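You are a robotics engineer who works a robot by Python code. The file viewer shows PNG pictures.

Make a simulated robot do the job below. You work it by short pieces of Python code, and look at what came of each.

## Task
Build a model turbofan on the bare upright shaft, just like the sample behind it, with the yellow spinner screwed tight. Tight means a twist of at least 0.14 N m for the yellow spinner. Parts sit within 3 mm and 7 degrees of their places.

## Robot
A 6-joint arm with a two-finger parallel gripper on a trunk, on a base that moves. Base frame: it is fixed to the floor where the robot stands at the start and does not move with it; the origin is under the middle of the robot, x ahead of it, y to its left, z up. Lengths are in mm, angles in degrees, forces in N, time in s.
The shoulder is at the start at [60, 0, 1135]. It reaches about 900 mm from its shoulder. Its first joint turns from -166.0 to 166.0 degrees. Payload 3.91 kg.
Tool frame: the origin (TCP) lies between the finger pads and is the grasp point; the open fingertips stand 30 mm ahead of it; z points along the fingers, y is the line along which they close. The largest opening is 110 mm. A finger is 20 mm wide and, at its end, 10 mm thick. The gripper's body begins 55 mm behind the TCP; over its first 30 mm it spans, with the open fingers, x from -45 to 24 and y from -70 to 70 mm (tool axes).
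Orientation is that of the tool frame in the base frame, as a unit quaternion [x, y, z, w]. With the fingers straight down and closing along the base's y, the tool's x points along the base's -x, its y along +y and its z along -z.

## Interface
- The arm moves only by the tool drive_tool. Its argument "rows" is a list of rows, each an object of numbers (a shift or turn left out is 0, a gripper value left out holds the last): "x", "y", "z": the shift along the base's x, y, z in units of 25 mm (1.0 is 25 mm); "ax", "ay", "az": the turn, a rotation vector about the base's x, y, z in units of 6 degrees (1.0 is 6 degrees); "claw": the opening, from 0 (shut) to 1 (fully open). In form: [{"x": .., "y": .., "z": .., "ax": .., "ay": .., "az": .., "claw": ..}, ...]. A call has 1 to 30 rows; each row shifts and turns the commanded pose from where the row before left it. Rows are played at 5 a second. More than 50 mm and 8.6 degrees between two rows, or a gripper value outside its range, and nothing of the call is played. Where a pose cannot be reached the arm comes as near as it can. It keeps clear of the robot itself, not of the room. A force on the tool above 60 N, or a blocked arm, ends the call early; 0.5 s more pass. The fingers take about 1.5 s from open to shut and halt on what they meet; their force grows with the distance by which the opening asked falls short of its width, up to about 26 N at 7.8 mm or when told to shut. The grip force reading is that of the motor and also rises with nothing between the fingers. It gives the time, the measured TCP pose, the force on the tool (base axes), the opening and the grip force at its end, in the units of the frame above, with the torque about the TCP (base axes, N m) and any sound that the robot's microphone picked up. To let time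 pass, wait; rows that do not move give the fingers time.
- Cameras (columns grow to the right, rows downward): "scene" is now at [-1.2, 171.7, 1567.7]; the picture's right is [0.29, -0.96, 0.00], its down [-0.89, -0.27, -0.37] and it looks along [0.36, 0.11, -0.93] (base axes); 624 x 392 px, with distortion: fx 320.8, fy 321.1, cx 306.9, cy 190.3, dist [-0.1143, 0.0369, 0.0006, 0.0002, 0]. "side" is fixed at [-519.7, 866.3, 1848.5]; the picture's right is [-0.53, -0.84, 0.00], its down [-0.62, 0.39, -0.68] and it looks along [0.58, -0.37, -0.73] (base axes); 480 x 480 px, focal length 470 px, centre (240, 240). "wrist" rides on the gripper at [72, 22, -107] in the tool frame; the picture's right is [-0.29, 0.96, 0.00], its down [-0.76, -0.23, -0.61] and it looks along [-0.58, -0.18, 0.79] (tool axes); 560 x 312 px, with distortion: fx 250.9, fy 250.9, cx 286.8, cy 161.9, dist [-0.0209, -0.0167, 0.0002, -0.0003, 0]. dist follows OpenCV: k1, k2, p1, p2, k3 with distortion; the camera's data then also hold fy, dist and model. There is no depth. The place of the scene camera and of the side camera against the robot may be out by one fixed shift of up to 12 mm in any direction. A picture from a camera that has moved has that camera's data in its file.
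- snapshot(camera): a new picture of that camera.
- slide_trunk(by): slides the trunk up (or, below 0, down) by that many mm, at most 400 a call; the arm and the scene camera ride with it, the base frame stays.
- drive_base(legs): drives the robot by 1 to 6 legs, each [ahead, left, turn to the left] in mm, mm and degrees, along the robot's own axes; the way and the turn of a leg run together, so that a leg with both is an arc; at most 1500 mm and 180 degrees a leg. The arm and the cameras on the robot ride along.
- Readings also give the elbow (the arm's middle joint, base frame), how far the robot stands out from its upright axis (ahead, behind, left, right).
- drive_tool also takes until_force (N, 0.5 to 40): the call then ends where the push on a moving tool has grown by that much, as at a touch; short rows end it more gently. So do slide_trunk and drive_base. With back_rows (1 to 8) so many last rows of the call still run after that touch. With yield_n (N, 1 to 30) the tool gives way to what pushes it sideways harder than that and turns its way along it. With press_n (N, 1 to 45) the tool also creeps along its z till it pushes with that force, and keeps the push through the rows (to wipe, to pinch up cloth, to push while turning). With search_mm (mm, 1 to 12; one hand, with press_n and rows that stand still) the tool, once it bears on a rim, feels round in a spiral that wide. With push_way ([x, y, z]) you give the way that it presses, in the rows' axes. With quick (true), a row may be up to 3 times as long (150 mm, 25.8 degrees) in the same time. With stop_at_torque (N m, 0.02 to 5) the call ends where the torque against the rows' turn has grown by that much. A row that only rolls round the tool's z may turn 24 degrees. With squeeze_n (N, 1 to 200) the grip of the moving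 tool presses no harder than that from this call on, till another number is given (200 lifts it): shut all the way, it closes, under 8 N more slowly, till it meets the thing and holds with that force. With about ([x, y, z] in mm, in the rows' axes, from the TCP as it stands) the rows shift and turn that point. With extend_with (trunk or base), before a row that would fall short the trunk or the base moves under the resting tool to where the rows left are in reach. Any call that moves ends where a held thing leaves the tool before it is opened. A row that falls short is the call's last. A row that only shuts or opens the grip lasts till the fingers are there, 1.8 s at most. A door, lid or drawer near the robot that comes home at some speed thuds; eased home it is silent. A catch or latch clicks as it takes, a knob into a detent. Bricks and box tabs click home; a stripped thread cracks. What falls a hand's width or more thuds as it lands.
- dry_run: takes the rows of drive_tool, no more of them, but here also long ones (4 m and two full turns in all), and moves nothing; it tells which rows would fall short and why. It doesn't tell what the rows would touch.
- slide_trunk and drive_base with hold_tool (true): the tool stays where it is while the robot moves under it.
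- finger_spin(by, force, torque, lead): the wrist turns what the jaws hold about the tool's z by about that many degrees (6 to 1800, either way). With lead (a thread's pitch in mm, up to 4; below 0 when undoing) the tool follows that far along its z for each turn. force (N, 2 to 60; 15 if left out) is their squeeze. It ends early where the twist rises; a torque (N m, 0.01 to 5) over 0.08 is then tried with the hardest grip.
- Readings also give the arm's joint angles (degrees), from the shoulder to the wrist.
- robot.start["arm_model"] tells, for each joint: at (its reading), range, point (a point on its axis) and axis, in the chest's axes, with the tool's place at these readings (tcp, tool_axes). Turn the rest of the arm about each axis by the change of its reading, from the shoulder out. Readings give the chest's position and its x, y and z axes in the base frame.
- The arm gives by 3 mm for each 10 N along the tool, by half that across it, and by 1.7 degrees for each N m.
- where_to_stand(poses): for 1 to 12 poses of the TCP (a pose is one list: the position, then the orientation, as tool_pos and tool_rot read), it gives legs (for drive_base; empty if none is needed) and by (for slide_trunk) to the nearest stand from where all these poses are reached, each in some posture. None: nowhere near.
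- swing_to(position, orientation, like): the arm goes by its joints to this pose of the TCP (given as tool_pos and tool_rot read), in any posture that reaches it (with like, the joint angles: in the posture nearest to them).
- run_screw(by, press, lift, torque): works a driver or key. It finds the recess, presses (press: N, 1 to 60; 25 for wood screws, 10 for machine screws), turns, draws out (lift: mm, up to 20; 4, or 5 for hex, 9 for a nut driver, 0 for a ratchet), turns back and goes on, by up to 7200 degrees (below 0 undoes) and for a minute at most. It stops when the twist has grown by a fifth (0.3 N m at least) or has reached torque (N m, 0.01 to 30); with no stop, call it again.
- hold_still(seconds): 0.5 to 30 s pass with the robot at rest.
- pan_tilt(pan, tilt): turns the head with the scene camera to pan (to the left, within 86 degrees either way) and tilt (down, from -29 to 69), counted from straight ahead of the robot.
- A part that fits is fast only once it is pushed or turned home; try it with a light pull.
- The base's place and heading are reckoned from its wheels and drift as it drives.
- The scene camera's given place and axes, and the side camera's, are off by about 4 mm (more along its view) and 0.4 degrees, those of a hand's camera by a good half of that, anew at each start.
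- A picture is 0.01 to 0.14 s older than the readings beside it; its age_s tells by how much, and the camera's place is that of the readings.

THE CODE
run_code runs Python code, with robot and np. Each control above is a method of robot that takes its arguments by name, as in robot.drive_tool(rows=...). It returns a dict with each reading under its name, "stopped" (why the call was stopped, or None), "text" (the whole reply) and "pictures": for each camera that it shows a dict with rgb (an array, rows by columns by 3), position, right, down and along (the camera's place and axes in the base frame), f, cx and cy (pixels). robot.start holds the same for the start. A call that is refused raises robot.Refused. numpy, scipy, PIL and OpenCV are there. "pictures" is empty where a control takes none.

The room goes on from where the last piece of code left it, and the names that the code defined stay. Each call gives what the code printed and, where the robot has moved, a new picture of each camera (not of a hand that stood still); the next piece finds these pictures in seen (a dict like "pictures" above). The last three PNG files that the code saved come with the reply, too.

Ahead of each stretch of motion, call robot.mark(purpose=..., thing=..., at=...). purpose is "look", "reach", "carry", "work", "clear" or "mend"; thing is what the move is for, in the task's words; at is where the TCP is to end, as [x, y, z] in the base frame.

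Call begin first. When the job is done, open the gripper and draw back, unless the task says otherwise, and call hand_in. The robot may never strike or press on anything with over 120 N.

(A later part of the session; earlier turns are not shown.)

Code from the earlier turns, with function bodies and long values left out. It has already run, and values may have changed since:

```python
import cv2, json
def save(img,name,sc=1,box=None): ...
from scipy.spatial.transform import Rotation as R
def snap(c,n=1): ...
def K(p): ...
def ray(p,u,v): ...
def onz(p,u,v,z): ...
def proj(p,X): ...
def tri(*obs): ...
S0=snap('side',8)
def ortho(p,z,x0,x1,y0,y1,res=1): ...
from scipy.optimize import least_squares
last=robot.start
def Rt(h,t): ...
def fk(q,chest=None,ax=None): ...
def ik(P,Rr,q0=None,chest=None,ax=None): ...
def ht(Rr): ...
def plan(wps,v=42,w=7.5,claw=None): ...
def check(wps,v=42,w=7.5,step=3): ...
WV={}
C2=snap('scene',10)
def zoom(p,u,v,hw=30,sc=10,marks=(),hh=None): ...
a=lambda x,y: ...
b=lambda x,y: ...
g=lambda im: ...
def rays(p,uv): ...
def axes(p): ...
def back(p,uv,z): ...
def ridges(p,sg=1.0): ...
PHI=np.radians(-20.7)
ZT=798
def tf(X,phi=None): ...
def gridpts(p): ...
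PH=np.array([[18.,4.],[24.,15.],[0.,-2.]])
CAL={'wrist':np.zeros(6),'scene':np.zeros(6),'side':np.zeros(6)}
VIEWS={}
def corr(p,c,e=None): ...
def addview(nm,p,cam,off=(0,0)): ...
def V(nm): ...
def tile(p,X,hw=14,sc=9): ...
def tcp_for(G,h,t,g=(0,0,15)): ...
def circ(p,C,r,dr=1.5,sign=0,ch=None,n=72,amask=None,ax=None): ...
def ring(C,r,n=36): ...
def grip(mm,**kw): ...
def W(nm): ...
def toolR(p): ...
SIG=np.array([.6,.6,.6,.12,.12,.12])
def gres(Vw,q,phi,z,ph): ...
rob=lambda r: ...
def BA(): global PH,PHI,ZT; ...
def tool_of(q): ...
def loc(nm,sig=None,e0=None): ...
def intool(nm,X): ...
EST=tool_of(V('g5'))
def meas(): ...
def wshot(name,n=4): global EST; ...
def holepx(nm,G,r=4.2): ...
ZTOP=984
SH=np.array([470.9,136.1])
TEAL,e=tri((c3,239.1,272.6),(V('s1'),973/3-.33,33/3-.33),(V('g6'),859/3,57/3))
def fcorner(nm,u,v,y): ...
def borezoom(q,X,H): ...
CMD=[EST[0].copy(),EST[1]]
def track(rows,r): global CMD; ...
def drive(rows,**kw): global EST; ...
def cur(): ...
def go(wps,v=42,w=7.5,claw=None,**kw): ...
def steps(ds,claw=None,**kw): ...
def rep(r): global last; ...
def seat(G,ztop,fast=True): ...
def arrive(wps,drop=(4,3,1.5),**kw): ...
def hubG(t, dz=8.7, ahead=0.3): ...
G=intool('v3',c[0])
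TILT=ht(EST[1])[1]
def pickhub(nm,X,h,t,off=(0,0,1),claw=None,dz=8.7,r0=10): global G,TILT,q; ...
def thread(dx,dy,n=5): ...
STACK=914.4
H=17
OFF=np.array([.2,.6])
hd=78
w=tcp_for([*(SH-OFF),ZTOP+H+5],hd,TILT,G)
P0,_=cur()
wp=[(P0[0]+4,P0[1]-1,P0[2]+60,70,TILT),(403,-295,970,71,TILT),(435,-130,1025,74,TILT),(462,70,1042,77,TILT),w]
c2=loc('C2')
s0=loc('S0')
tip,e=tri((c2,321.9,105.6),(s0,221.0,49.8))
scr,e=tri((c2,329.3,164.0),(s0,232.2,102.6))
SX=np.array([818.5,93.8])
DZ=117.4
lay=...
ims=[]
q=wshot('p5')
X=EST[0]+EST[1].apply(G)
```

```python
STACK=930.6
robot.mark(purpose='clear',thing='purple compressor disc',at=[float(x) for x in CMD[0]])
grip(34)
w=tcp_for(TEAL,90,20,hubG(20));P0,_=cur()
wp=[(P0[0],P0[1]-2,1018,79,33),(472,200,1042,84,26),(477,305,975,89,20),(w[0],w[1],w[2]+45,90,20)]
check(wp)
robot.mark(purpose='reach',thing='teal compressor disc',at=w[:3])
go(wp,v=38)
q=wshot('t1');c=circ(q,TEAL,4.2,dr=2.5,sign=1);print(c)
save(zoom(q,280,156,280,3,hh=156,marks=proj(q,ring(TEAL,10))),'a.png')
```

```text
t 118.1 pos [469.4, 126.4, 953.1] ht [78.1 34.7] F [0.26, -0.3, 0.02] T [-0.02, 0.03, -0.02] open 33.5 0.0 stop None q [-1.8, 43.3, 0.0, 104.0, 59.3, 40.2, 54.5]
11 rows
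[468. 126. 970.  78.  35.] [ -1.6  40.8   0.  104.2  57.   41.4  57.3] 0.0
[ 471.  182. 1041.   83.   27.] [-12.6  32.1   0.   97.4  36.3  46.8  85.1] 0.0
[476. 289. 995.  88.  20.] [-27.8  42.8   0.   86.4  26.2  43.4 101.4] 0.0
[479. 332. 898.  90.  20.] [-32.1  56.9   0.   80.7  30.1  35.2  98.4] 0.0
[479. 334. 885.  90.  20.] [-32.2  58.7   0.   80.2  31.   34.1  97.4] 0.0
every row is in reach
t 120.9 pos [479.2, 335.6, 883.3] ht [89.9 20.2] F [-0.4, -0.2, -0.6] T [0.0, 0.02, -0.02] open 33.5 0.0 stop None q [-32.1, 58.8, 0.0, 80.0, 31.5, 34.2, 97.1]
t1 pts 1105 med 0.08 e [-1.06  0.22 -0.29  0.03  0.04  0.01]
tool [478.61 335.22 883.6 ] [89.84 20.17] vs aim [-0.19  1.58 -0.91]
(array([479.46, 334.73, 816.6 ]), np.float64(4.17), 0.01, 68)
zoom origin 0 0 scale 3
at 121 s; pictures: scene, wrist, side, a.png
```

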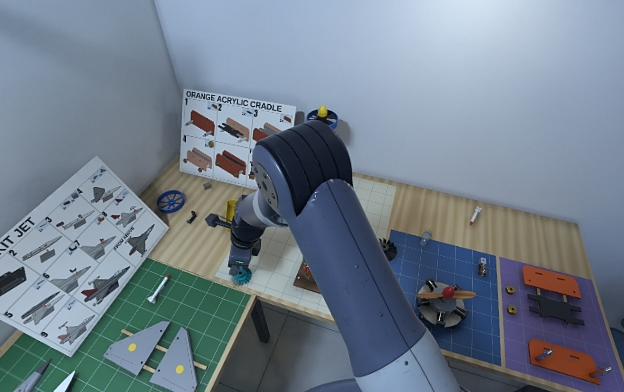

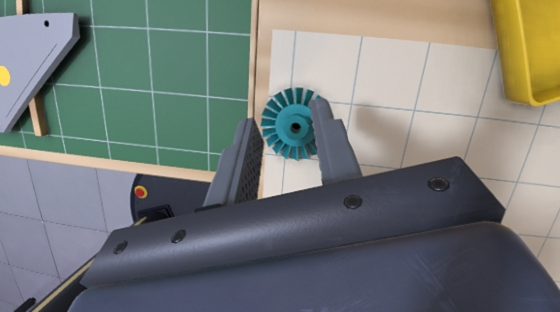

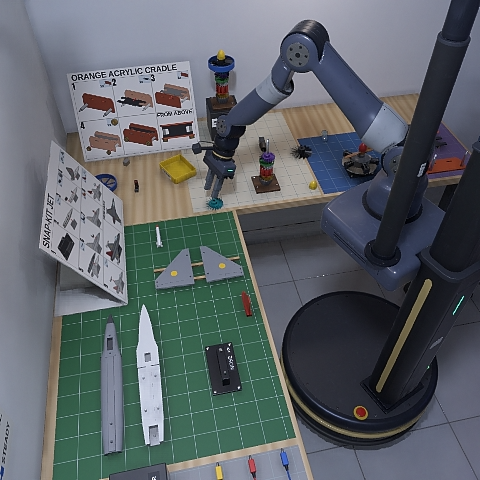

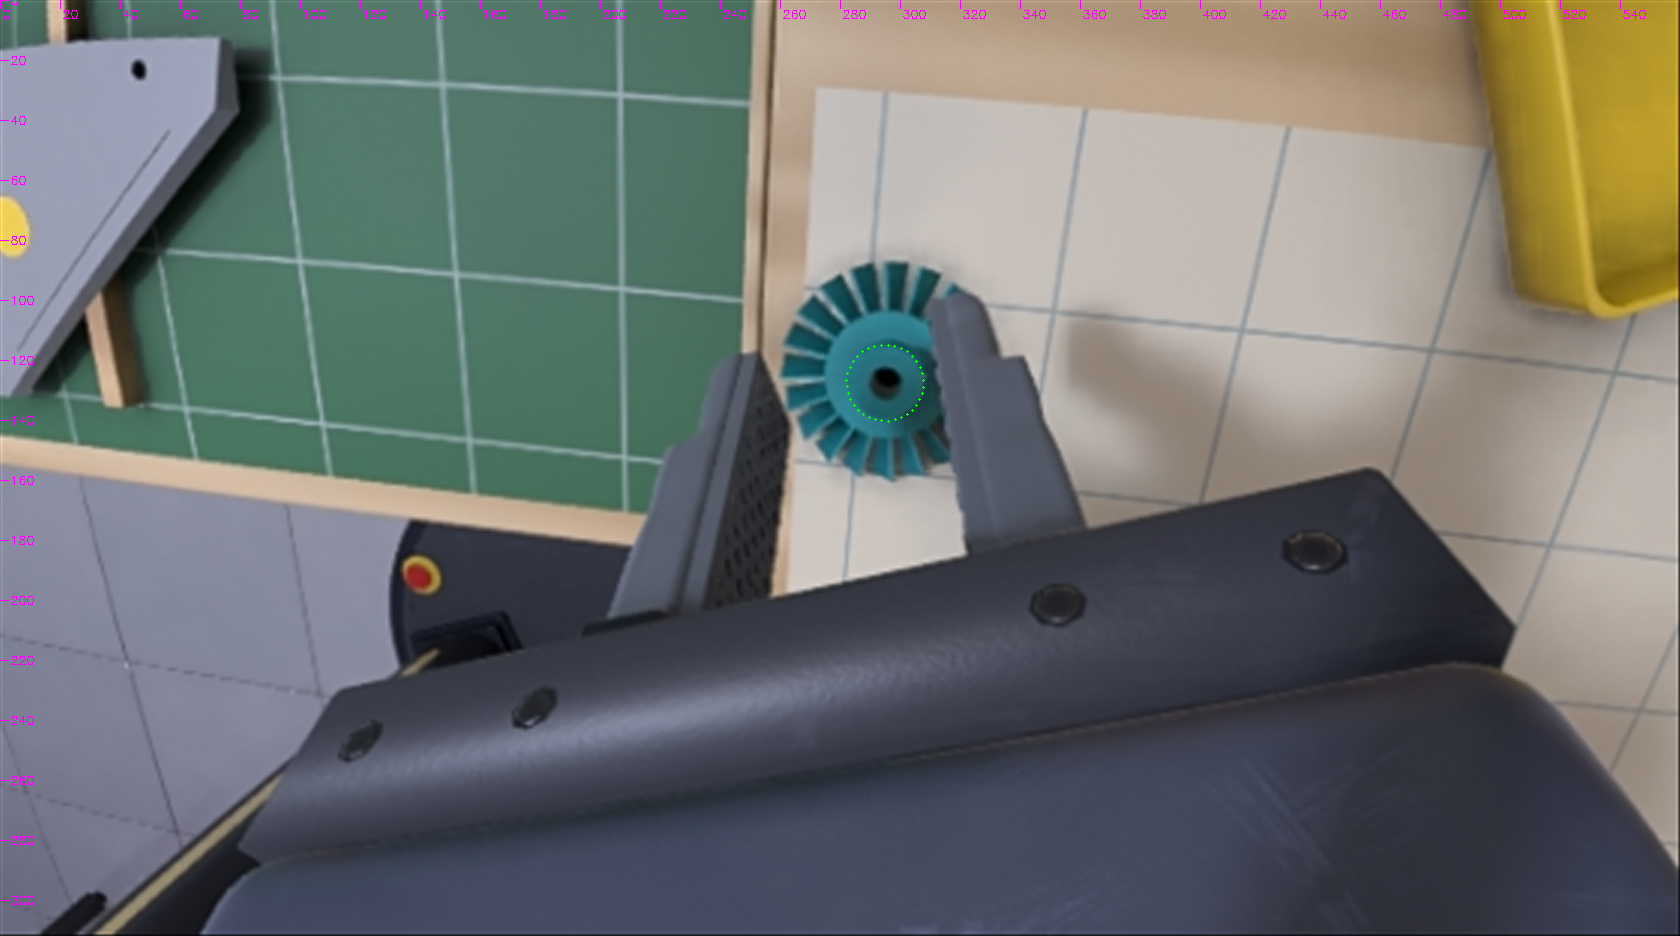

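```python
def hubG(t,dz=8.7,ahead=None):
    if ahead is None: ahead=.3 if t>=30 else 3.5
    return np.array([-10,0.5,30.])+Rt(0,t).inv().apply([ahead,0,dz])
pickhub('t2',c[0],90,20,off=(-.2,-.8,.5))
```

```text
t 122.5 pos [479.4, 330.3, 838.2] ht [89.8 20.2] F [-1.2, 0.0, -0.2] T [-0.01, 0.03, 0.0] open 33.5 0.1 stop None q [-31.6, 64.4, 0.0, 78.9, 35.4, 30.7, 92.1]
t2a pts 1021 med 0.072 e [-0.22  0.44  0.17  0.01  0.07  0.01]
tool [478.89 330.4  839.1 ] [89.84 20.24] vs aim [ 0.13  0.84 -0.92]
(array([479.45, 334.76, 816.6 ]), np.float64(4.2), 0.08, 72) left to go [ 0.08 -0.1   0.4 ]
t 123.3 pos [479.0, 330.2, 838.3] ht [89.9 20.2] F [-0.26, -0.1, -0.3] T [0.01, -0.01, -0.02] open 17.8 25.8 stop None q [-31.6, 64.3, 0.0, 78.9, 35.3, 30.7, 92.2]
t2b pts 1052 med 0.065 e [-0.28  0.49  0.18  0.01  0.06  0.02]
tool [478.53 330.33 839.15] [89.85 20.19] vs aim [-0.36 -0.07  0.06]
(array([479.64, 335.43, 816.6 ]), np.float64(3.43), 0.24, 57) [-2.99  1.15 22.93]
zoom origin 186 70 scale 7
at 123 s; pictures: scene, wrist, side, a.png
```

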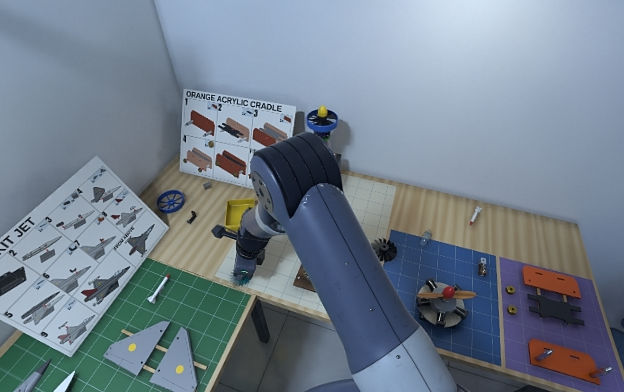

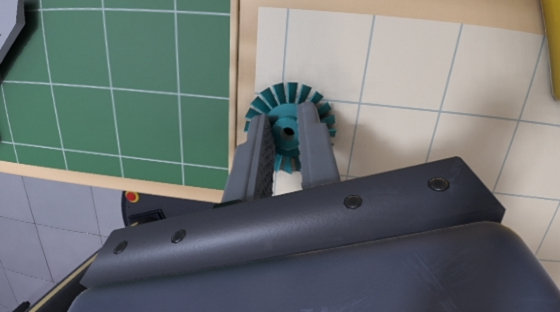

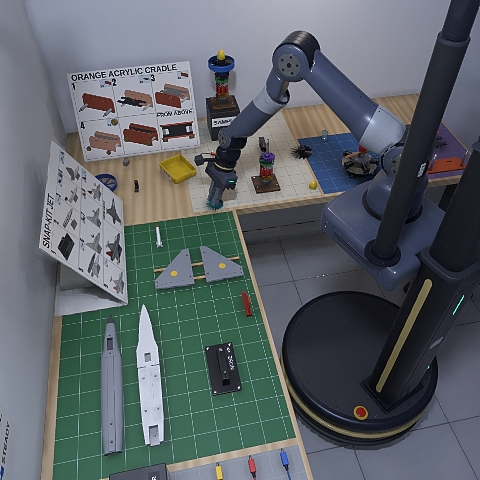

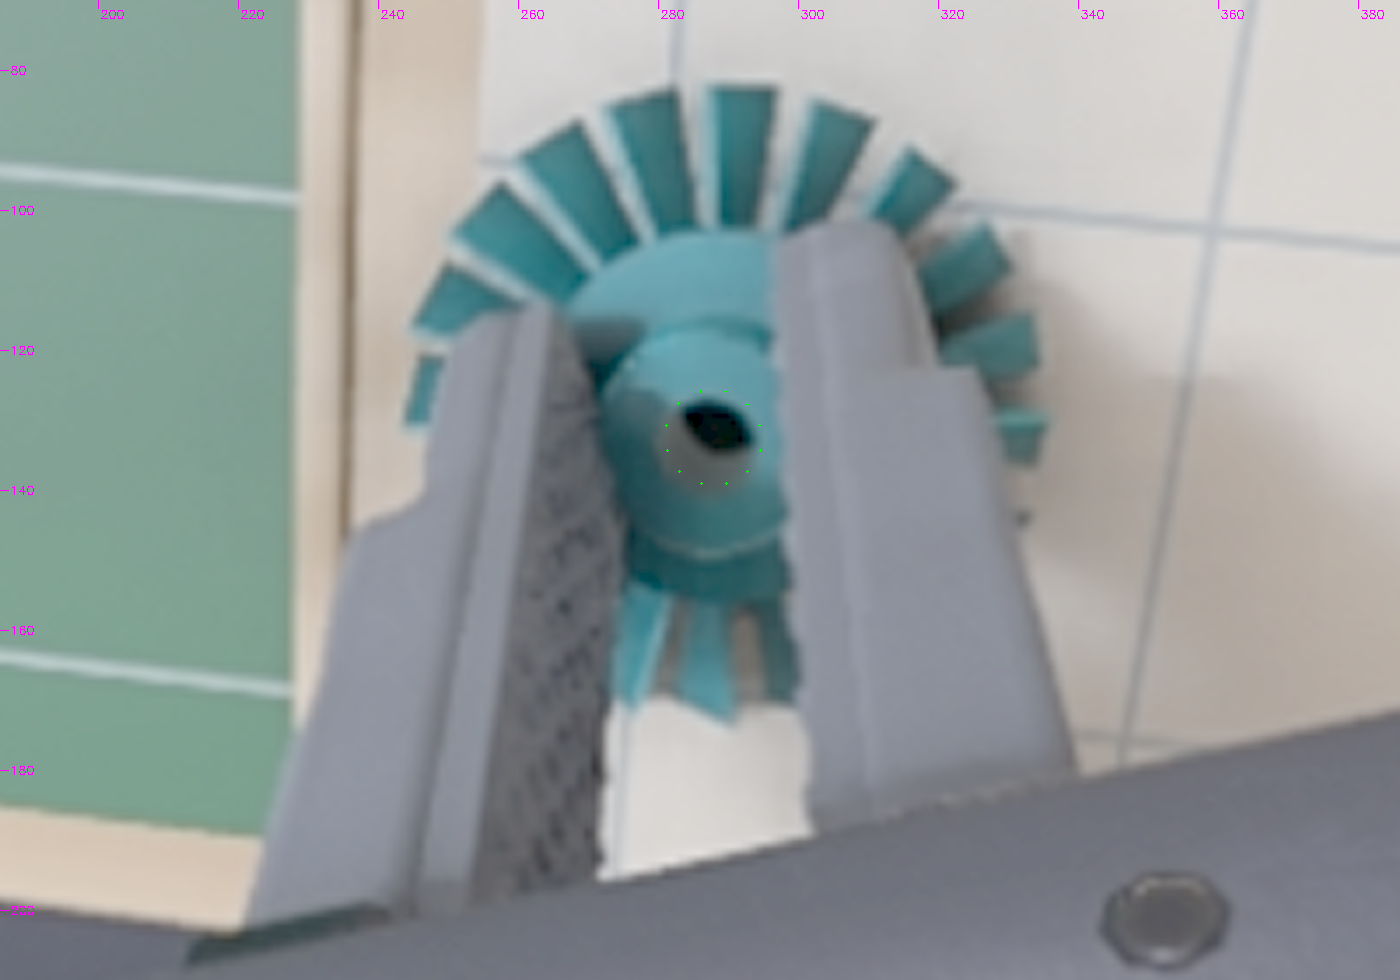

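```python
Xc=onz(q,287.0,133.4,816.6);G=intool('t2b',Xc);print(Xc,G,circ(q,Xc,4.2,dr=1,sign=1,ch=[-2,1,1]))
H=17;OFF=np.array([.15,1.1]);hd=90
w=tcp_for([*(SH-OFF),ZTOP+H+5],hd,TILT,G)
robot.mark(purpose='carry',thing='teal compressor disc',at=tcp_for([*SH,STACK+H],hd,TILT,G)[:3])
P0,_=cur()
wp=[(P0[0],P0[1]-3,P0[2]+60,90,TILT),(476,285,1000,90,TILT),(472,185,1044,90,TILT),w]
arrive(wp,v=40)
q=wshot('t4');X=EST[0]+EST[1].apply(G);print(X,circ(q,X,4.2,dr=1,sign=1,ch=[-2,1,1]));borezoom(q,X,H)
```

```text
[479.00263769 335.03048378 816.6       ] [-3.37  0.52 22.79] (array([478.66, 334.52, 816.6 ]), np.float64(4.14), 0.13, 72)
t 126.4 pos [470.1, 131.0, 1027.9] ht [89.9 20.2] F [0.5, 1.2, -0.4] T [-0.03, 0.01, -0.02] open 17.8 25.9 stop None q [-8.2, 33.0, 0.0, 96.2, 26.1, 51.0, 81.8]
t4 pts 1856 med 0.077 e [-0.39 -0.17  0.14 -0.05  0.01 -0.08]
tool [ 470.14  131.19 1028.57] [89.81 20.1 ] vs aim [-0.09  0.89  0.02]
[ 470.6153188   135.85745353 1006.00838734] (array([ 470.39,  135.53, 1006.01]), np.float64(4.36), 0.09, 72)
zoom origin 270 116 scale 14
zoom origin 292 217 scale 14
zoom origin 248 118 scale 14
at 126 s; pictures: scene, wrist, side, b.png
```

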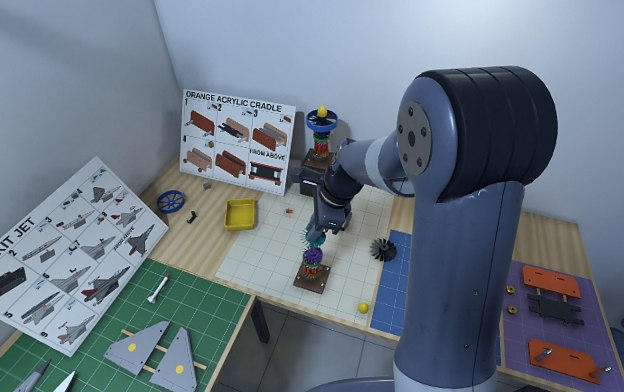

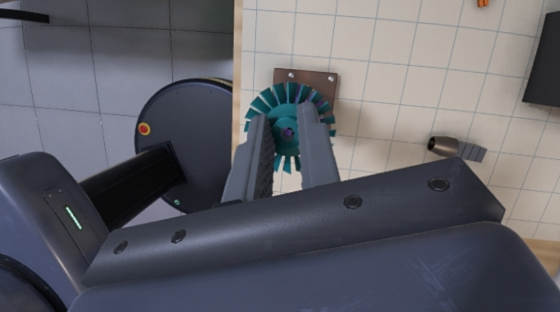

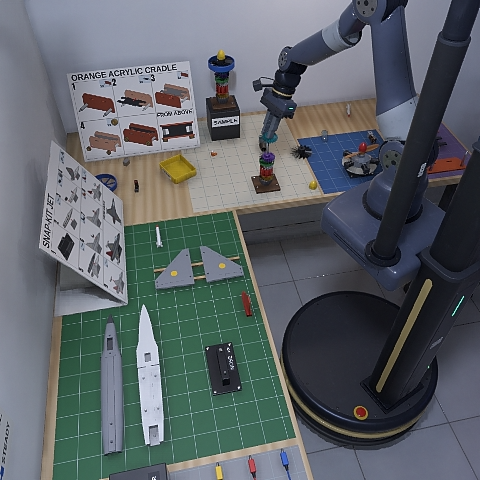

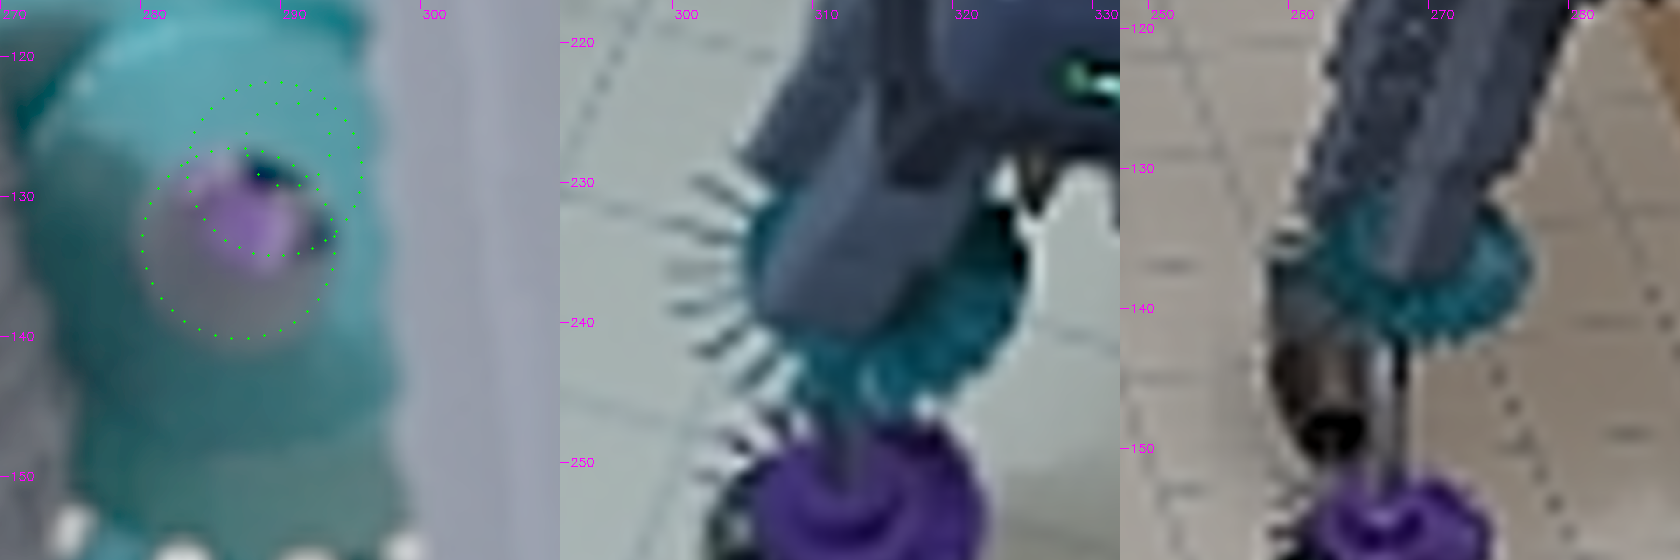

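```python
thread(.4,.5)
q=wshot('t5');X=EST[0]+EST[1].apply(G);print(X)
c3,s3,c1,c7=[V(n) for n in('C3','S3','C1','C7')]
BL,e=tri((c3,170.2,202.2),(s3,103.0,183.8));print('blue hub',BL,e)
for z in (812,816,820): print(z,circ(c3,[*BL[:2],z],45,dr=6,ch=[1,0,-1],sign=1,amask=lambda a:(a<110)|(a>330)),circ(s3,[*BL[:2],z],45,dr=6,ch=[1,0,-1],sign=1,amask=lambda a:(a<30)|(a>260)))
print(circ(c3,[*BL[:2],799.5],45,dr=6,ch=[1,0,-1],sign=1,amask=lambda a:(a>150)&(a<300)))
for h,t in ((40,0),(60,20),(60,35),(70,45),(50,45)):
    w=tcp_for([*BL[:2],815],h,t,(0,0,20));print(h,t,robot.where_to_stand(poses=[[*map(float,w[:3]),*map(float,Rt(h,t).as_quat())]])['text'])
save(np.hstack([g(tile(c3,BL,25,14)),g(tile(s3,BL,25,14))]),'a.png')
```

```text
t 128.4 pos [471.5, 130.7, 1000.3] ht [89.9 20.2] F [0.6, 0.2, 0.8] T [-0.01, 0.0, 0.01] open 17.7 25.8 stop None q [-8.2, 36.4, 0.0, 97.2, 27.9, 47.0, 79.1]
t 129.4 pos [471.7, 130.6, 978.3] ht [89.9 20.2] F [-0.8, 1.0, -0.1] T [0.03, 0.0, 0.02] open 17.7 25.8 stop None q [-8.2, 39.2, 0.0, 97.5, 29.5, 44.3, 76.9]
t 131.2 pos [471.9, 129.8, 970.5] ht [89.9 20.2] F [0.1, 0.6, 0.7] T [0.02, 0.02, -0.01] open 17.7 26.1 stop stopped in row 6: the force on the tool changed by as much as was asked; the commanded pose now lies on the row's line, as far along as the tool got q [-8.2, 40.2, 0.0, 97.8, 30.0, 43.2, 76.1]
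t5 pts 1848 med 0.072 e [ 0.46 -0.78  0.34  0.03 -0.01 -0.05]
tool [470.57 131.14 970.14] [89.81 20.12] vs aim [-0.06  0.34 -0.35]
[471.05445756 135.81302223 947.57909465]
blue hub [758.6 605.7 807.2] [1.5, 1.5]
812 (array([766.26, 609.09, 812.  ]), np.float64(45.2), 0.21, 27) (array([764.58, 603.08, 812.  ]), np.float64(44.71), 0.6, 26)
816 (array([762.51, 606.72, 816.  ]), np.float64(44.98), 0.31, 27) (array([760.57, 605.47, 816.  ]), np.float64(45.71), 0.23, 25)
820 (array([759.08, 604.65, 820.  ]), np.float64(44.44), 0.3, 27) (array([752.85, 608.95, 820.  ]), np.float64(48.35), 0.65, 26)
(array([758.93, 605.98, 799.5 ]), np.float64(43.87), 0.31, 29)
40 0 legs: [[225.0, 300.0, 0.0]]
by: 0.0
60 20 legs: [[225.0, 225.0, 0.0]]
by: 0.0
60 35 legs: [[225.0, 150.0, 0.0]]
by: 0.0
70 45 legs: [[225.0, 150.0, 0.0]]
by: 0.0
50 45 legs: [[225.0, 150.0, 0.0]]
by: 0.0
zoom origin 145 177 scale 14
zoom origin 78 159 scale 14
at 131 s; pictures: scene, wrist, side, a.png
```

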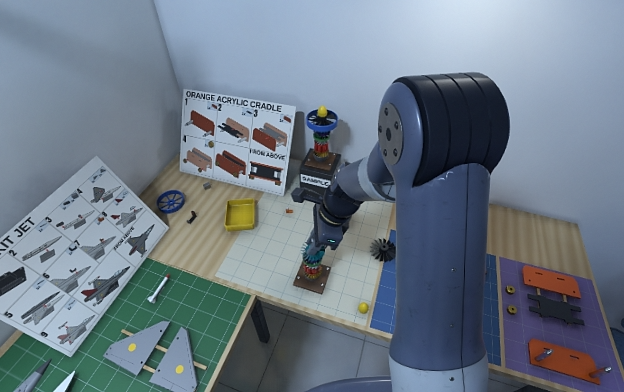

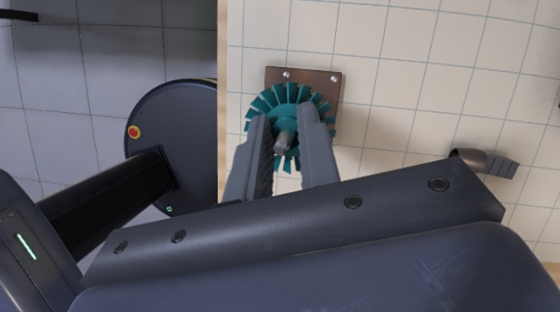

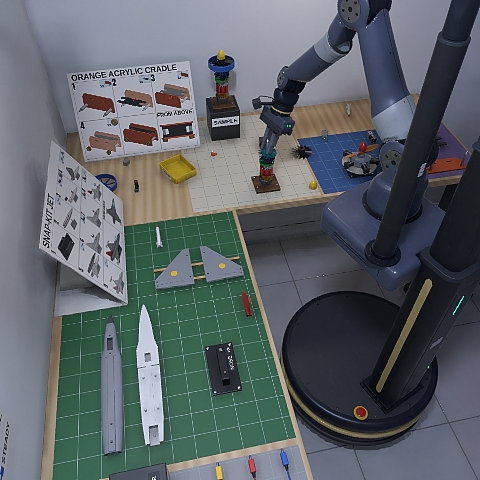

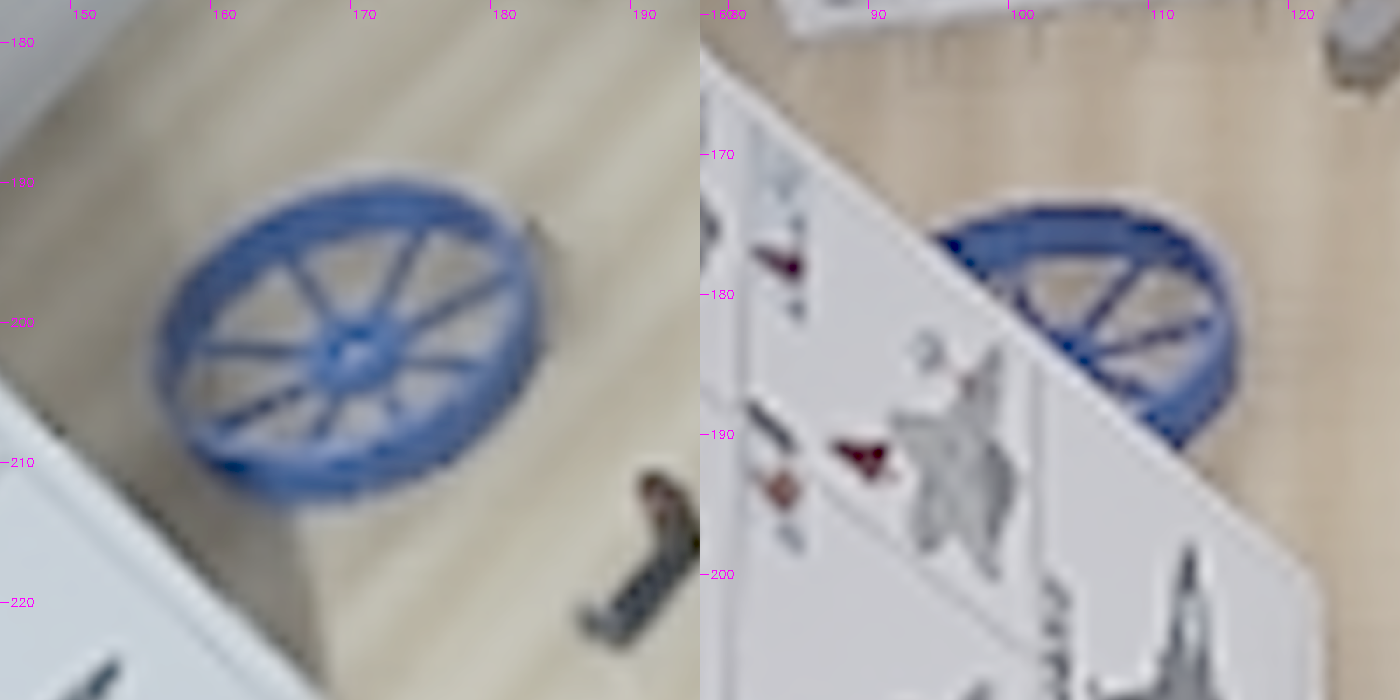

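```python
STACK=947.6
print('leg foot',onz(c1,308,197,0).round(),onz(c3,266,342,0).round(),tri((c1,308,197),(c3,266,342)))
print('leg2 foot',onz(V('s1'),132,48,0).round(),onz(V('g6'),116,107,0).round())
print(last['trunk travel left (down, up)'],last['stands out'])
save(g(zoom(s3,400,250,90,6,hh=80)),'a.png')
save(g(zoom(c1,380,310,110,5,hh=85)),'b.png')
save(np.hstack([g(zoom(V('s1'),70,180,70,4,hh=100)),g(zoom(V('g6'),70,210,70,4,hh=100))]),'c.png')
```

```text
leg foot [558. 353.   0.] [557. 351.   0.] (array([558.4, 352.5,  -1.9]), [1.0, 1.0])
leg2 foot [-641.  780.    0.] [-641.  791.    0.]
[-575.0, 15.0] [527.0, 296.0, 296.0, 296.0]
zoom origin 310 170 scale 6
zoom origin 270 225 scale 5
zoom origin 0 80 scale 4
zoom origin 0 110 scale 4
at 131 s; pictures: a.png, b.png, c.png
```

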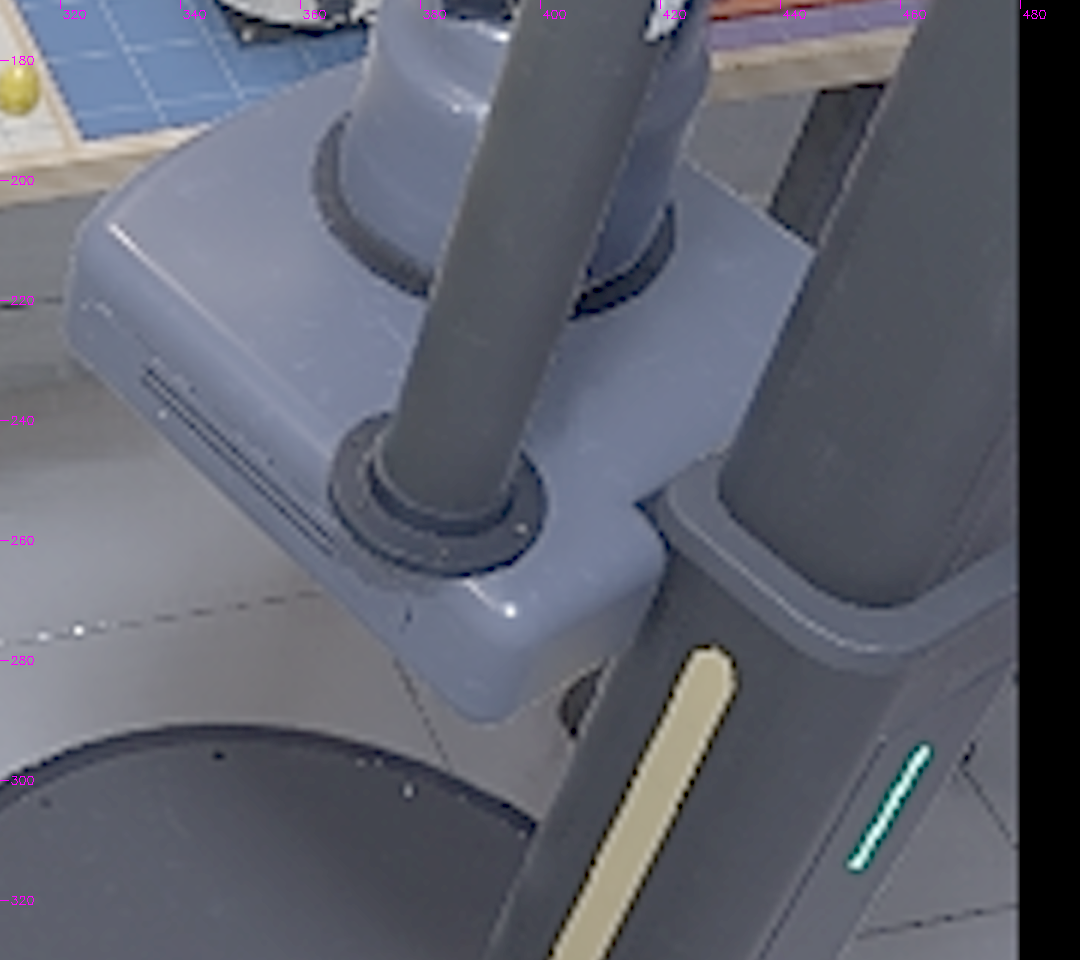

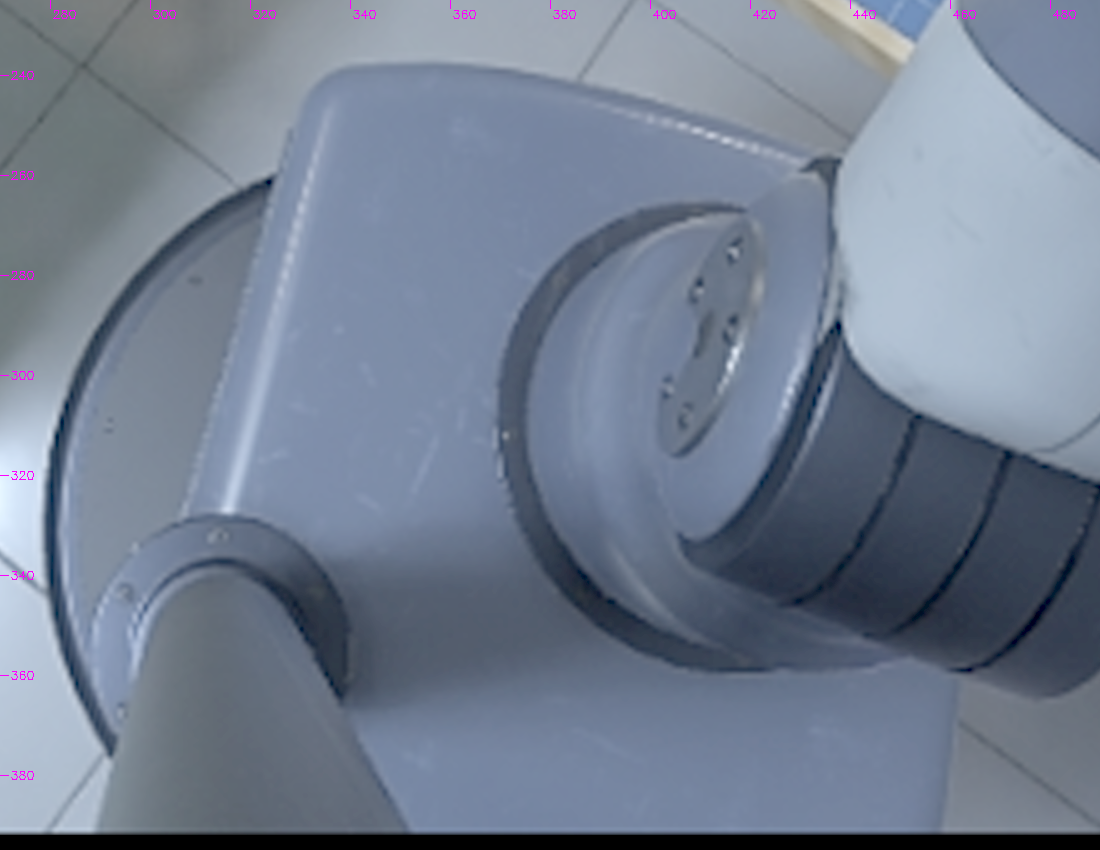

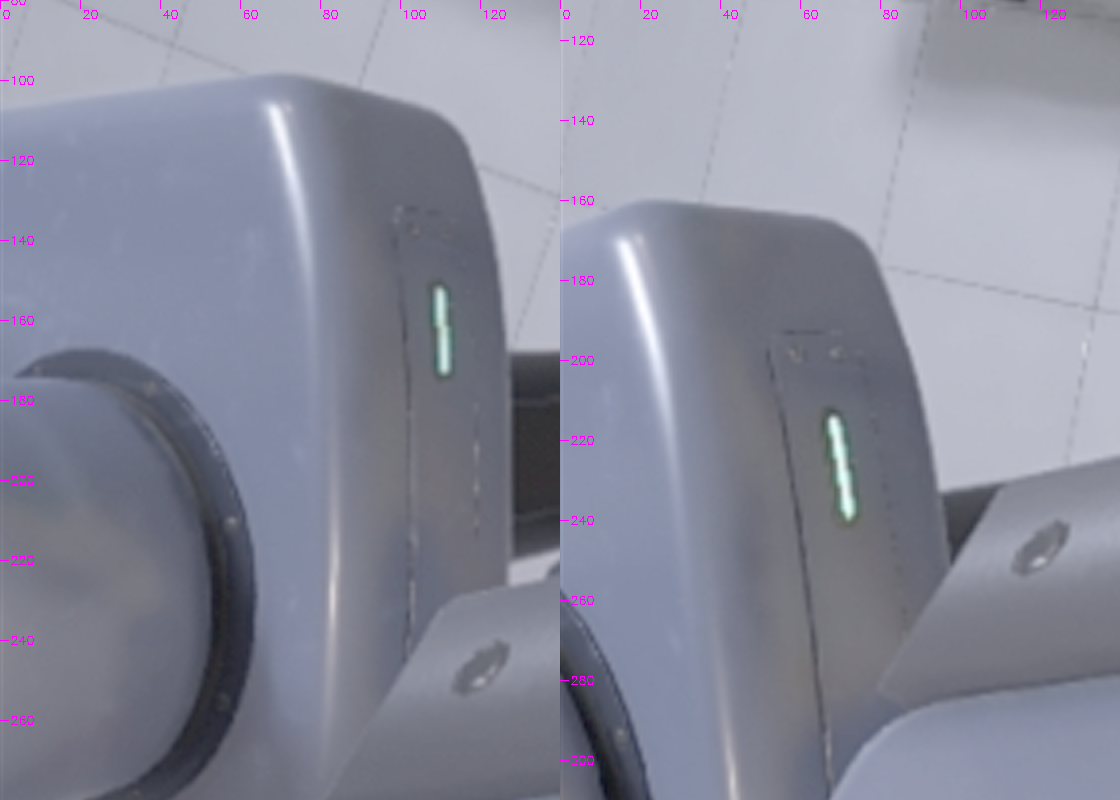

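```python
s1,g6=V('s1'),V('g6')
print('top corner',tri((c1,334,240),(s3,326,206),(s1,72,100),(g6,22,161)))
print('bottom corner',tri((s3,322,228),(s1,114,111),(g6,73,168)))
print('led',tri((s1,109.7,151),(g6,68.2,212.5)),tri((s1,111,173.5),(g6,72,240)))
print('front',[onz(c1,u,v,955).round() for u,v in((355,238),(385,243),(410,249),(430,256))])
print('rear corner',onz(s3,395,273,960).round(),onz(s3,391,290,885).round(),'column',onz(s3,420,252,1000).round(),onz(s3,455,281,1000).round())
BL=np.array([760,605.5,817.])
def tryst(bx,by,ba,h,t,P):
    A=R.from_euler('z',ba,degrees=True).as_matrix().T
    return ik(P,Rt(h,t),q0=[-30,70,0,50,30,40,120],chest=[bx,by,1135],ax=A)
for b in ((130,170,0),(150,190,0),(160,210,0),(170,230,0)):
    for h,t in ((55,45),(65,45),(60,35),(70,35),(60,25)):
        w=tcp_for(BL,h,t,hubG(t,13));print(b,h,t,tryst(*b,h,t,w[:3]))
    for h,t in ((60,35),(40,35),(60,45)):
        w=tcp_for([*SH,1010],h,t,hubG(t,13));print('   shaft',h,t,tryst(*b,h,t,w[:3]))
```

```text
top corner (array([149.8, 169.5, 960. ]), [4.3, 8.4, 1.6, 4.7])
bottom corner (array([143.3, 170.8, 886.6]), [2.0, 1.9, 0.7])
led (array([177. , 104.4, 924. ]), [0.3, 0.3]) (array([178.5,  71.7, 923.3]), [0.4, 0.4])
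front [array([164., 135., 955.]), array([171.,  76., 955.]), array([173.,  26., 955.]), array([170., -14., 955.])]
rear corner [-122.  170.  960.] [-123.  160.  885.] column [-125.  104. 1000.] [-230.  103. 1000.]
(130, 170, 0) 55 45 (array([-32.6,  78.7,   0. ,  56.2,  81.8,  15.7,  82.2]), 0.0)
(130, 170, 0) 65 45 (array([-30.2,  80.3,   0. ,  52.3,  72.3,  25. ,  83.2]), 0.0)
(130, 170, 0) 60 35 (array([-32.9,  79.8,   0. ,  47.4,  37.2,  25.6, 122.8]), 0.0)
(130, 170, 0) 70 35 (array([-31.1,  81.5,   0. ,  43.3,  40.7,  33.5, 110.9]), 0.0)
(130, 170, 0) 60 25 (array([-34.2,  82. ,   0. ,  38.1,  17.1,  38.4, 142.8]), 0.0)
   shaft 60 35 (array([ 33.3,  19.4,   0. , 125.8,  49.2,  49.1,  48.8]), 0.0)
   shaft 40 35 (array([ 31.9,  14.4,   0. , 133.2,  62.2,  38. ,  55.6]), 0.0)
   shaft 60 45 (array([ 40.4,  24.8,   0. , 125.9,  56.7,  56.3,  35.3]), 0.0)
(150, 190, 0) 55 45 (array([-32. ,  75.9,   0. ,  63.8,  98.1,  16.2,  64.8]), 0.0)
(150, 190, 0) 65 45 (array([-29.4,  77.2,   0. ,  60.2,  82.4,  24.5,  71.5]), 0.0)
(150, 190, 0) 60 35 (array([-32.3,  76.3,   0. ,  56. ,  45.3,  22. , 113.6]), 0.0)
(150, 190, 0) 70 35 (array([-30.4,  77.8,   0. ,  52.4,  46.9,  30. , 103.1]), 0.0)
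(150, 190, 0) 60 25 (array([-33.7,  77.7,   0. ,  48.1,  19.9,  33.1, 139. ]), 0.0)
   shaft 60 35 (array([ 39.5,  18.9,   0. , 126.6,  46.2,  51.6,  45.5]), 0.0)
   shaft 40 35 (array([ 39.4,  13.8,   0. , 134. ,  58.4,  41.4,  52.2]), 0.0)
   shaft 60 45 (array([ 46.5,  24.7,   0. , 126.1,  52.5,  58.7,  33.2]), 0.0)
(160, 210, 0) 55 45 (array([-30.7,  74.2,   0. ,  68.6, 106.6,  17.6,  54.9]), 0.0)
(160, 210, 0) 65 45 (array([-28.1,  75.5,   0. ,  65.1,  88.2,  25.1,  64. ]), 0.0)
(160, 210, 0) 60 35 (array([-31.1,  74.2,   0. ,  61.4,  52.2,  20.5, 105.2]), 0.0)
(160, 210, 0) 70 35 (array([-29.2,  75.6,   0. ,  57.9,  51.6,  28.5,  96.7]), 0.0)
(160, 210, 0) 60 25 (array([-32.6,  75.2,   0. ,  54.2,  22.7,  30.1, 135. ]), 0.0)
   shaft 60 35 (array([ 44.3,  19.6,   0. , 125.5,  43.5,  53.7,  43.4]), 0.0)
   shaft 40 35 (array([ 45.1,  14.6,   0. , 133. ,  55.1,  44.1,  50.1]), 0.0)
   shaft 60 45 (array([ 51. ,  25.5,   0. , 124.6,  49.1,  60.8,  32.2]), 0.0)
(170, 230, 0) 55 45 (array([-29.3,  72.7,   0. ,  73.1, 113. ,  19.4,  46.9]), 0.0)
(170, 230, 0) 65 45 (array([-26.7,  73.9,   0. ,  69.6,  93.3,  26. ,  57.1]), 0.0)
(170, 230, 0) 60 35 (array([-29.8,  72.3,   0. ,  66.4,  59.6,  19.5,  96.3]), 0.0)
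(170, 230, 0) 70 35 (array([-27.9,  73.6,   0. ,  63. ,  56.5,  27.4,  90.2]), 0.0)
(170, 230, 0) 60 25 (array([-31.5,  72.9,   0. ,  59.8,  25.9,  27.5, 130.5]), 0.0)
   shaft 60 35 (array([ 48.9,  20.4,   0. , 124.2,  40.9,  55.9,  41.4]), 0.0)
   shaft 40 35 (array([ 50.5,  15.5,   0. , 131.6,  52. ,  46.7,  48.1]), 0.0)
   shaft 60 45 (array([ 55.1,  26.4,   0. , 122.8,  45.9,  63. ,  31.3]), 0.0)
at 131 s; pictures: none, as the robot has not moved
```

```python
print('chest right',onz(s3,424,197,955).round(),onz(s3,446,211,955).round())
print('fin',tri((c1,221,230),(s3,733/3,872/3)),tri((c1,189.5,251),(s3,737/3,915/3)),onz(V('g6'),133/3,55/3,860))
robot.mark(purpose='clear',thing='teal compressor disc',at=[float(CMD[0][0]),float(CMD[0][1]),1040.])
grip(34)
P0,_=cur()
go([(P0[0],P0[1],1042,88,22)],v=35,claw=110)
robot.mark(purpose='reach',thing='blue fan casing ring',at=tcp_for(BL,68,35,hubG(35,13))[:3])
b0=np.array(last['robot x, y, heading'])
r=rep(robot.drive_base(legs=[[179,131,25]]));print(r['text'])
```

```text
chest right [  36. -103.  955.] [ -37. -111.  955.]
fin (array([126.9, 444. , 805.7]), [1.6, 1.6]) (array([ 55. , 482.7, 850.5]), [2.2, 2.2]) [ 49.66517512 480.66805321 860.        ]
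t 131.9 pos [472.0, 131.7, 969.1] ht [89.9 20.2] F [-0.09, 0.22, 0.11] T [0.01, -0.03, 0.0] open 34.0 0.0 stop None q [-8.2, 40.3, 0.0, 97.6, 30.0, 43.3, 76.2]
t 133.2 pos [469.5, 129.3, 1042.8] ht [88.1 22.3] F [0.5, -0.1, -0.5] T [-0.01, -0.01, 0.02] open 110.3 0.0 stop None q [-7.3, 31.2, 0.0, 96.6, 28.2, 52.0, 81.7]
t 135.2 pos [515.8, 490.6, 1041.1] ht [113.6  22.3] F [-0.2, -0.2, 0.0] T [0.01, 0.01, 0.0] open 110.3 0.1 stop None q [-7.3, 31.2, 0.0, 96.6, 28.2, 52.0, 81.7]
clock: 135.2
tool_pos: [515.8, 490.6, 1041.1]
tool_rot: [0.537, 0.821, 0.105, -0.162]
ft_force: [-0.2, -0.2, 0.0]
torque: [0.01, 0.01, 0.0]
opening: 110.3
grasp_force: 0.1
joint angles: [-7.3, 31.2, 0.0, 96.6, 28.2, 52.0, 81.7]
elbow: [336.9, 283.0, 1462.4]
trunk travel left (down, up): [-575.0, 15.0]
robot x, y, heading: [149.8, 169.5, 25.6]
stands out: [541.0, 296.0, 296.0, 296.0]
chest position: [148.8, 170.8, 1134.8]
chest axes: [[0.902, 0.4317, -0.0008], [-0.4317, 0.902, -0.0006], [0.0004, 0.0009, 1.0]]
head pan, tilt: [-2.0, 45.9]
at 135 s; pictures: scene, wrist, side
```

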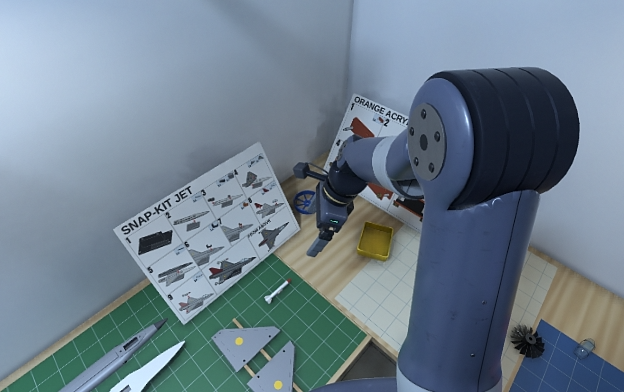

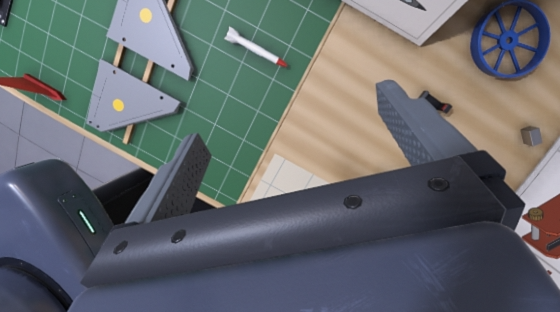

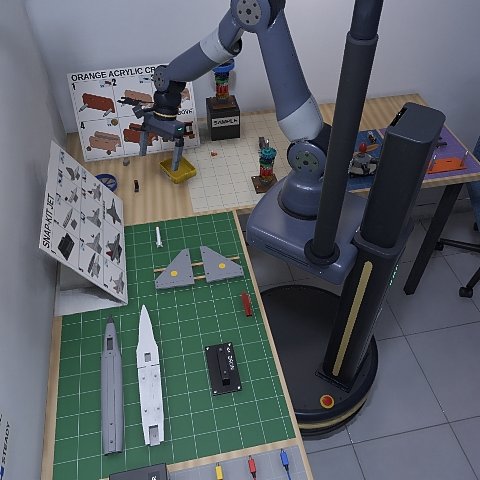

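```python
pw=snap('wrist',4);pw['P'],pw['R']=meas();WV['b1']=pw;C8=snap('scene',6);S8=snap('side',6)
addview('b1',pw,'wrist');addview('C8',C8,'scene')
B=np.array([*last['robot x, y, heading'][:2],0.])
def moved(p,t,inv=False):
    Rz=R.from_euler('z',t[2],degrees=True);q=dict(p);d=np.array([t[0],t[1],0])
    if inv: Rz=Rz.inv();q['position']=Rz.apply(p['position']-B-d)+B
    else: q['position']=Rz.apply(p['position']-B)+B+d
    for k in('right','down','along'): q[k]=Rz.apply(p[k])
    return q
def ff(x,rb):
    out=[rb(gres(VIEWS[n],corr(moved(VIEWS[n]['p'],x[:3]),CAL[VIEWS[n]['cam']],e),PHI,ZT,PH)) for n,e in zip(('b1','C8'),x[3:].reshape(2,6))]
    return np.concatenate(out+[(x[3:].reshape(2,6)/SIG).ravel()])
s=least_squares(ff,np.zeros(15),args=(lambda r:r,));s=least_squares(ff,s.x,args=(rob,));print(s.x.round(2),np.median(abs(ff(s.x,lambda r:r))),len(VIEWS['b1']['idx']),len(VIEWS['C8']['idx']))
TT=s.x[:3];b1=corr(moved(pw,TT),CAL['wrist'],s.x[3:9])
print('hub (old frame)',tri((b1,508.3,39.3),(c3,170.2,202.2)))
save(g(zoom(b1,511,42,48,9,marks=proj(b1,np.r_[ring(BL,44.5),ring([*BL[:2],803],4.2,12)]))),'a.png')
```

```text
[-3.66 -5.6  -0.63 -0.93 -0.28  0.26  0.09  0.09  0.01  0.93  0.28 -0.16  0.08 -0.04 -0.05] 0.06316546904027324 1167 1859
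hub (old frame) (array([763.5, 608.6, 800. ]), [0.3, 0.3])
zoom origin 463 -6 scale 9
at 135 s; pictures: a.png
```

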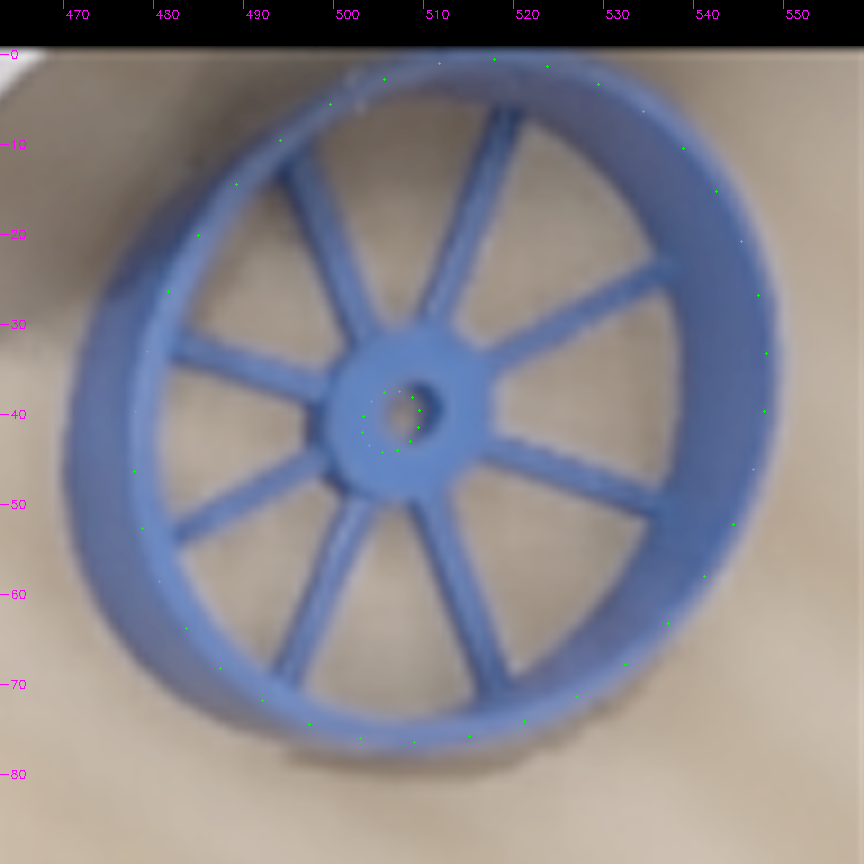

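```python
RZ=R.from_euler('z',TT[2],degrees=True);DD=np.array([TT[0],TT[1],0])
snap0=snap
def snap(c,n=1):
    p=snap0(c,n);return p if c=='side' else moved(p,TT)
def meas(): return RZ.apply(np.array(last['tool_pos'],float)-B)+B+DD,RZ*R.from_quat(last['tool_rot'])
def torep(P): return [float(x) for x in RZ.inv().apply(np.array(P[:3],float)-B-DD)+B]
def rrows(rows):
    out=[]
    for row in rows:
        d=RZ.inv().apply([row.get(k,0) for k in 'xyz']);a=RZ.inv().apply([row.get(k,0) for k in('ax','ay','az')])
        out.append({**row,**dict(zip(('x','y','z','ax','ay','az'),map(float,np.r_[d,a])))})
    return out
def drive(rows,**kw):
    global EST
    r=rep(robot.drive_tool(rows=rrows(rows),**kw));track(rows,r);EST=(CMD[0].copy(),CMD[1]);return r
b1_=np.array(last['robot x, y, heading']);Rb=R.from_euler('z',b1_[2]-b0[2],degrees=True)
Pc=Rb.apply(CMD[0]-[*b0[:2],0])+[*b1_[:2],0];CMD=[RZ.apply(Pc-B)+B+DD,RZ*Rb*CMD[1]]
print('cmd',CMD[0].round(1),np.round(ht(CMD[1]),2),'seen',tool_of(b1)[0].round(1),np.round(ht(tool_of(b1)[1]),2))
BL=onz(b1,508.7,39.7,803.5);print(BL)
def ringG(t): return hubG(t,1.0)   # bore top, 1 mm over the finger's lowest corner
w=tcp_for(BL,68,35,ringG(35))
wp=[(660,520,1010,86,30),(745,575,945,70,35),(w[0],w[1],w[2]+55,68,35)]
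check(wp,step=2)
go(wp,v=38)
q=wshot('b2');c=circ(q,BL,4.2,dr=2.5);print(c,[circ(q,[*BL[:2],z],44.5,dr=2.5,ch=[1,0,-1],sign=1,amask=lambda a:(a>20)&(a<130)) for z in (817,)])
save(zoom(q,280,156,280,3,hh=156,marks=proj(q,np.r_[ring([*BL[:2],817],44.5),ring(BL,4.2,12)])),'a.png')
```

```text
cmd [ 518.9  481.7 1042. ] [112.77  22.  ] seen [ 516.1  479.9 1042.3] [112.88  22.13]
[762.23266131 607.17663157 803.5       ]
10 rows
[ 534.  484. 1041.  110.   23.] [-5.2 32.1  0.  95.4 29.1 51.7 82.8] 0.0
[ 602.  499. 1030.   97.   27.] [-1.8 39.3  0.  86.8 33.8 49.2 89. ] 0.0
[ 676.  527. 1003.   83.   31.] [-0.7 48.9  0.  76.2 38.6 43.6 97.4] 0.0
[736. 565. 960.  72.  35.] [ -2.   59.7   0.   64.8  41.7  36.5 105.9] 0.0
[757. 594. 901.  68.  35.] [ -4.   69.6   0.   56.   41.5  32.6 110.1] 0.0
[758. 599. 888.  68.  35.] [ -4.3  71.5   0.   54.6  41.9  32.  110. ] 0.0
every row is in reach
t 137.9 pos [754.3, 608.8, 889.2] ht [68.9 35.3] F [-0.8, 0.1, -0.4] T [0.02, 0.01, 0.02] open 110.3 0.0 stop None q [-5.1, 71.6, 0.0, 54.2, 42.1, 32.2, 109.9]
b2 pts 145 med 0.048 e [ 0.29 -0.14 -0.08  0.    0.04  0.  ]
tool [754.83 596.45 888.37] [68.16 35.22] vs aim [-3.45 -2.28  0.56]
(array([760.89, 606.59, 803.5 ]), np.float64(3.98), 0.1, 72) [(array([760.94, 606.73, 817.  ]), np.float64(45.37), 0.08, 21)]
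zoom origin 0 0 scale 3
at 138 s; pictures: scene, wrist, side, a.png
```

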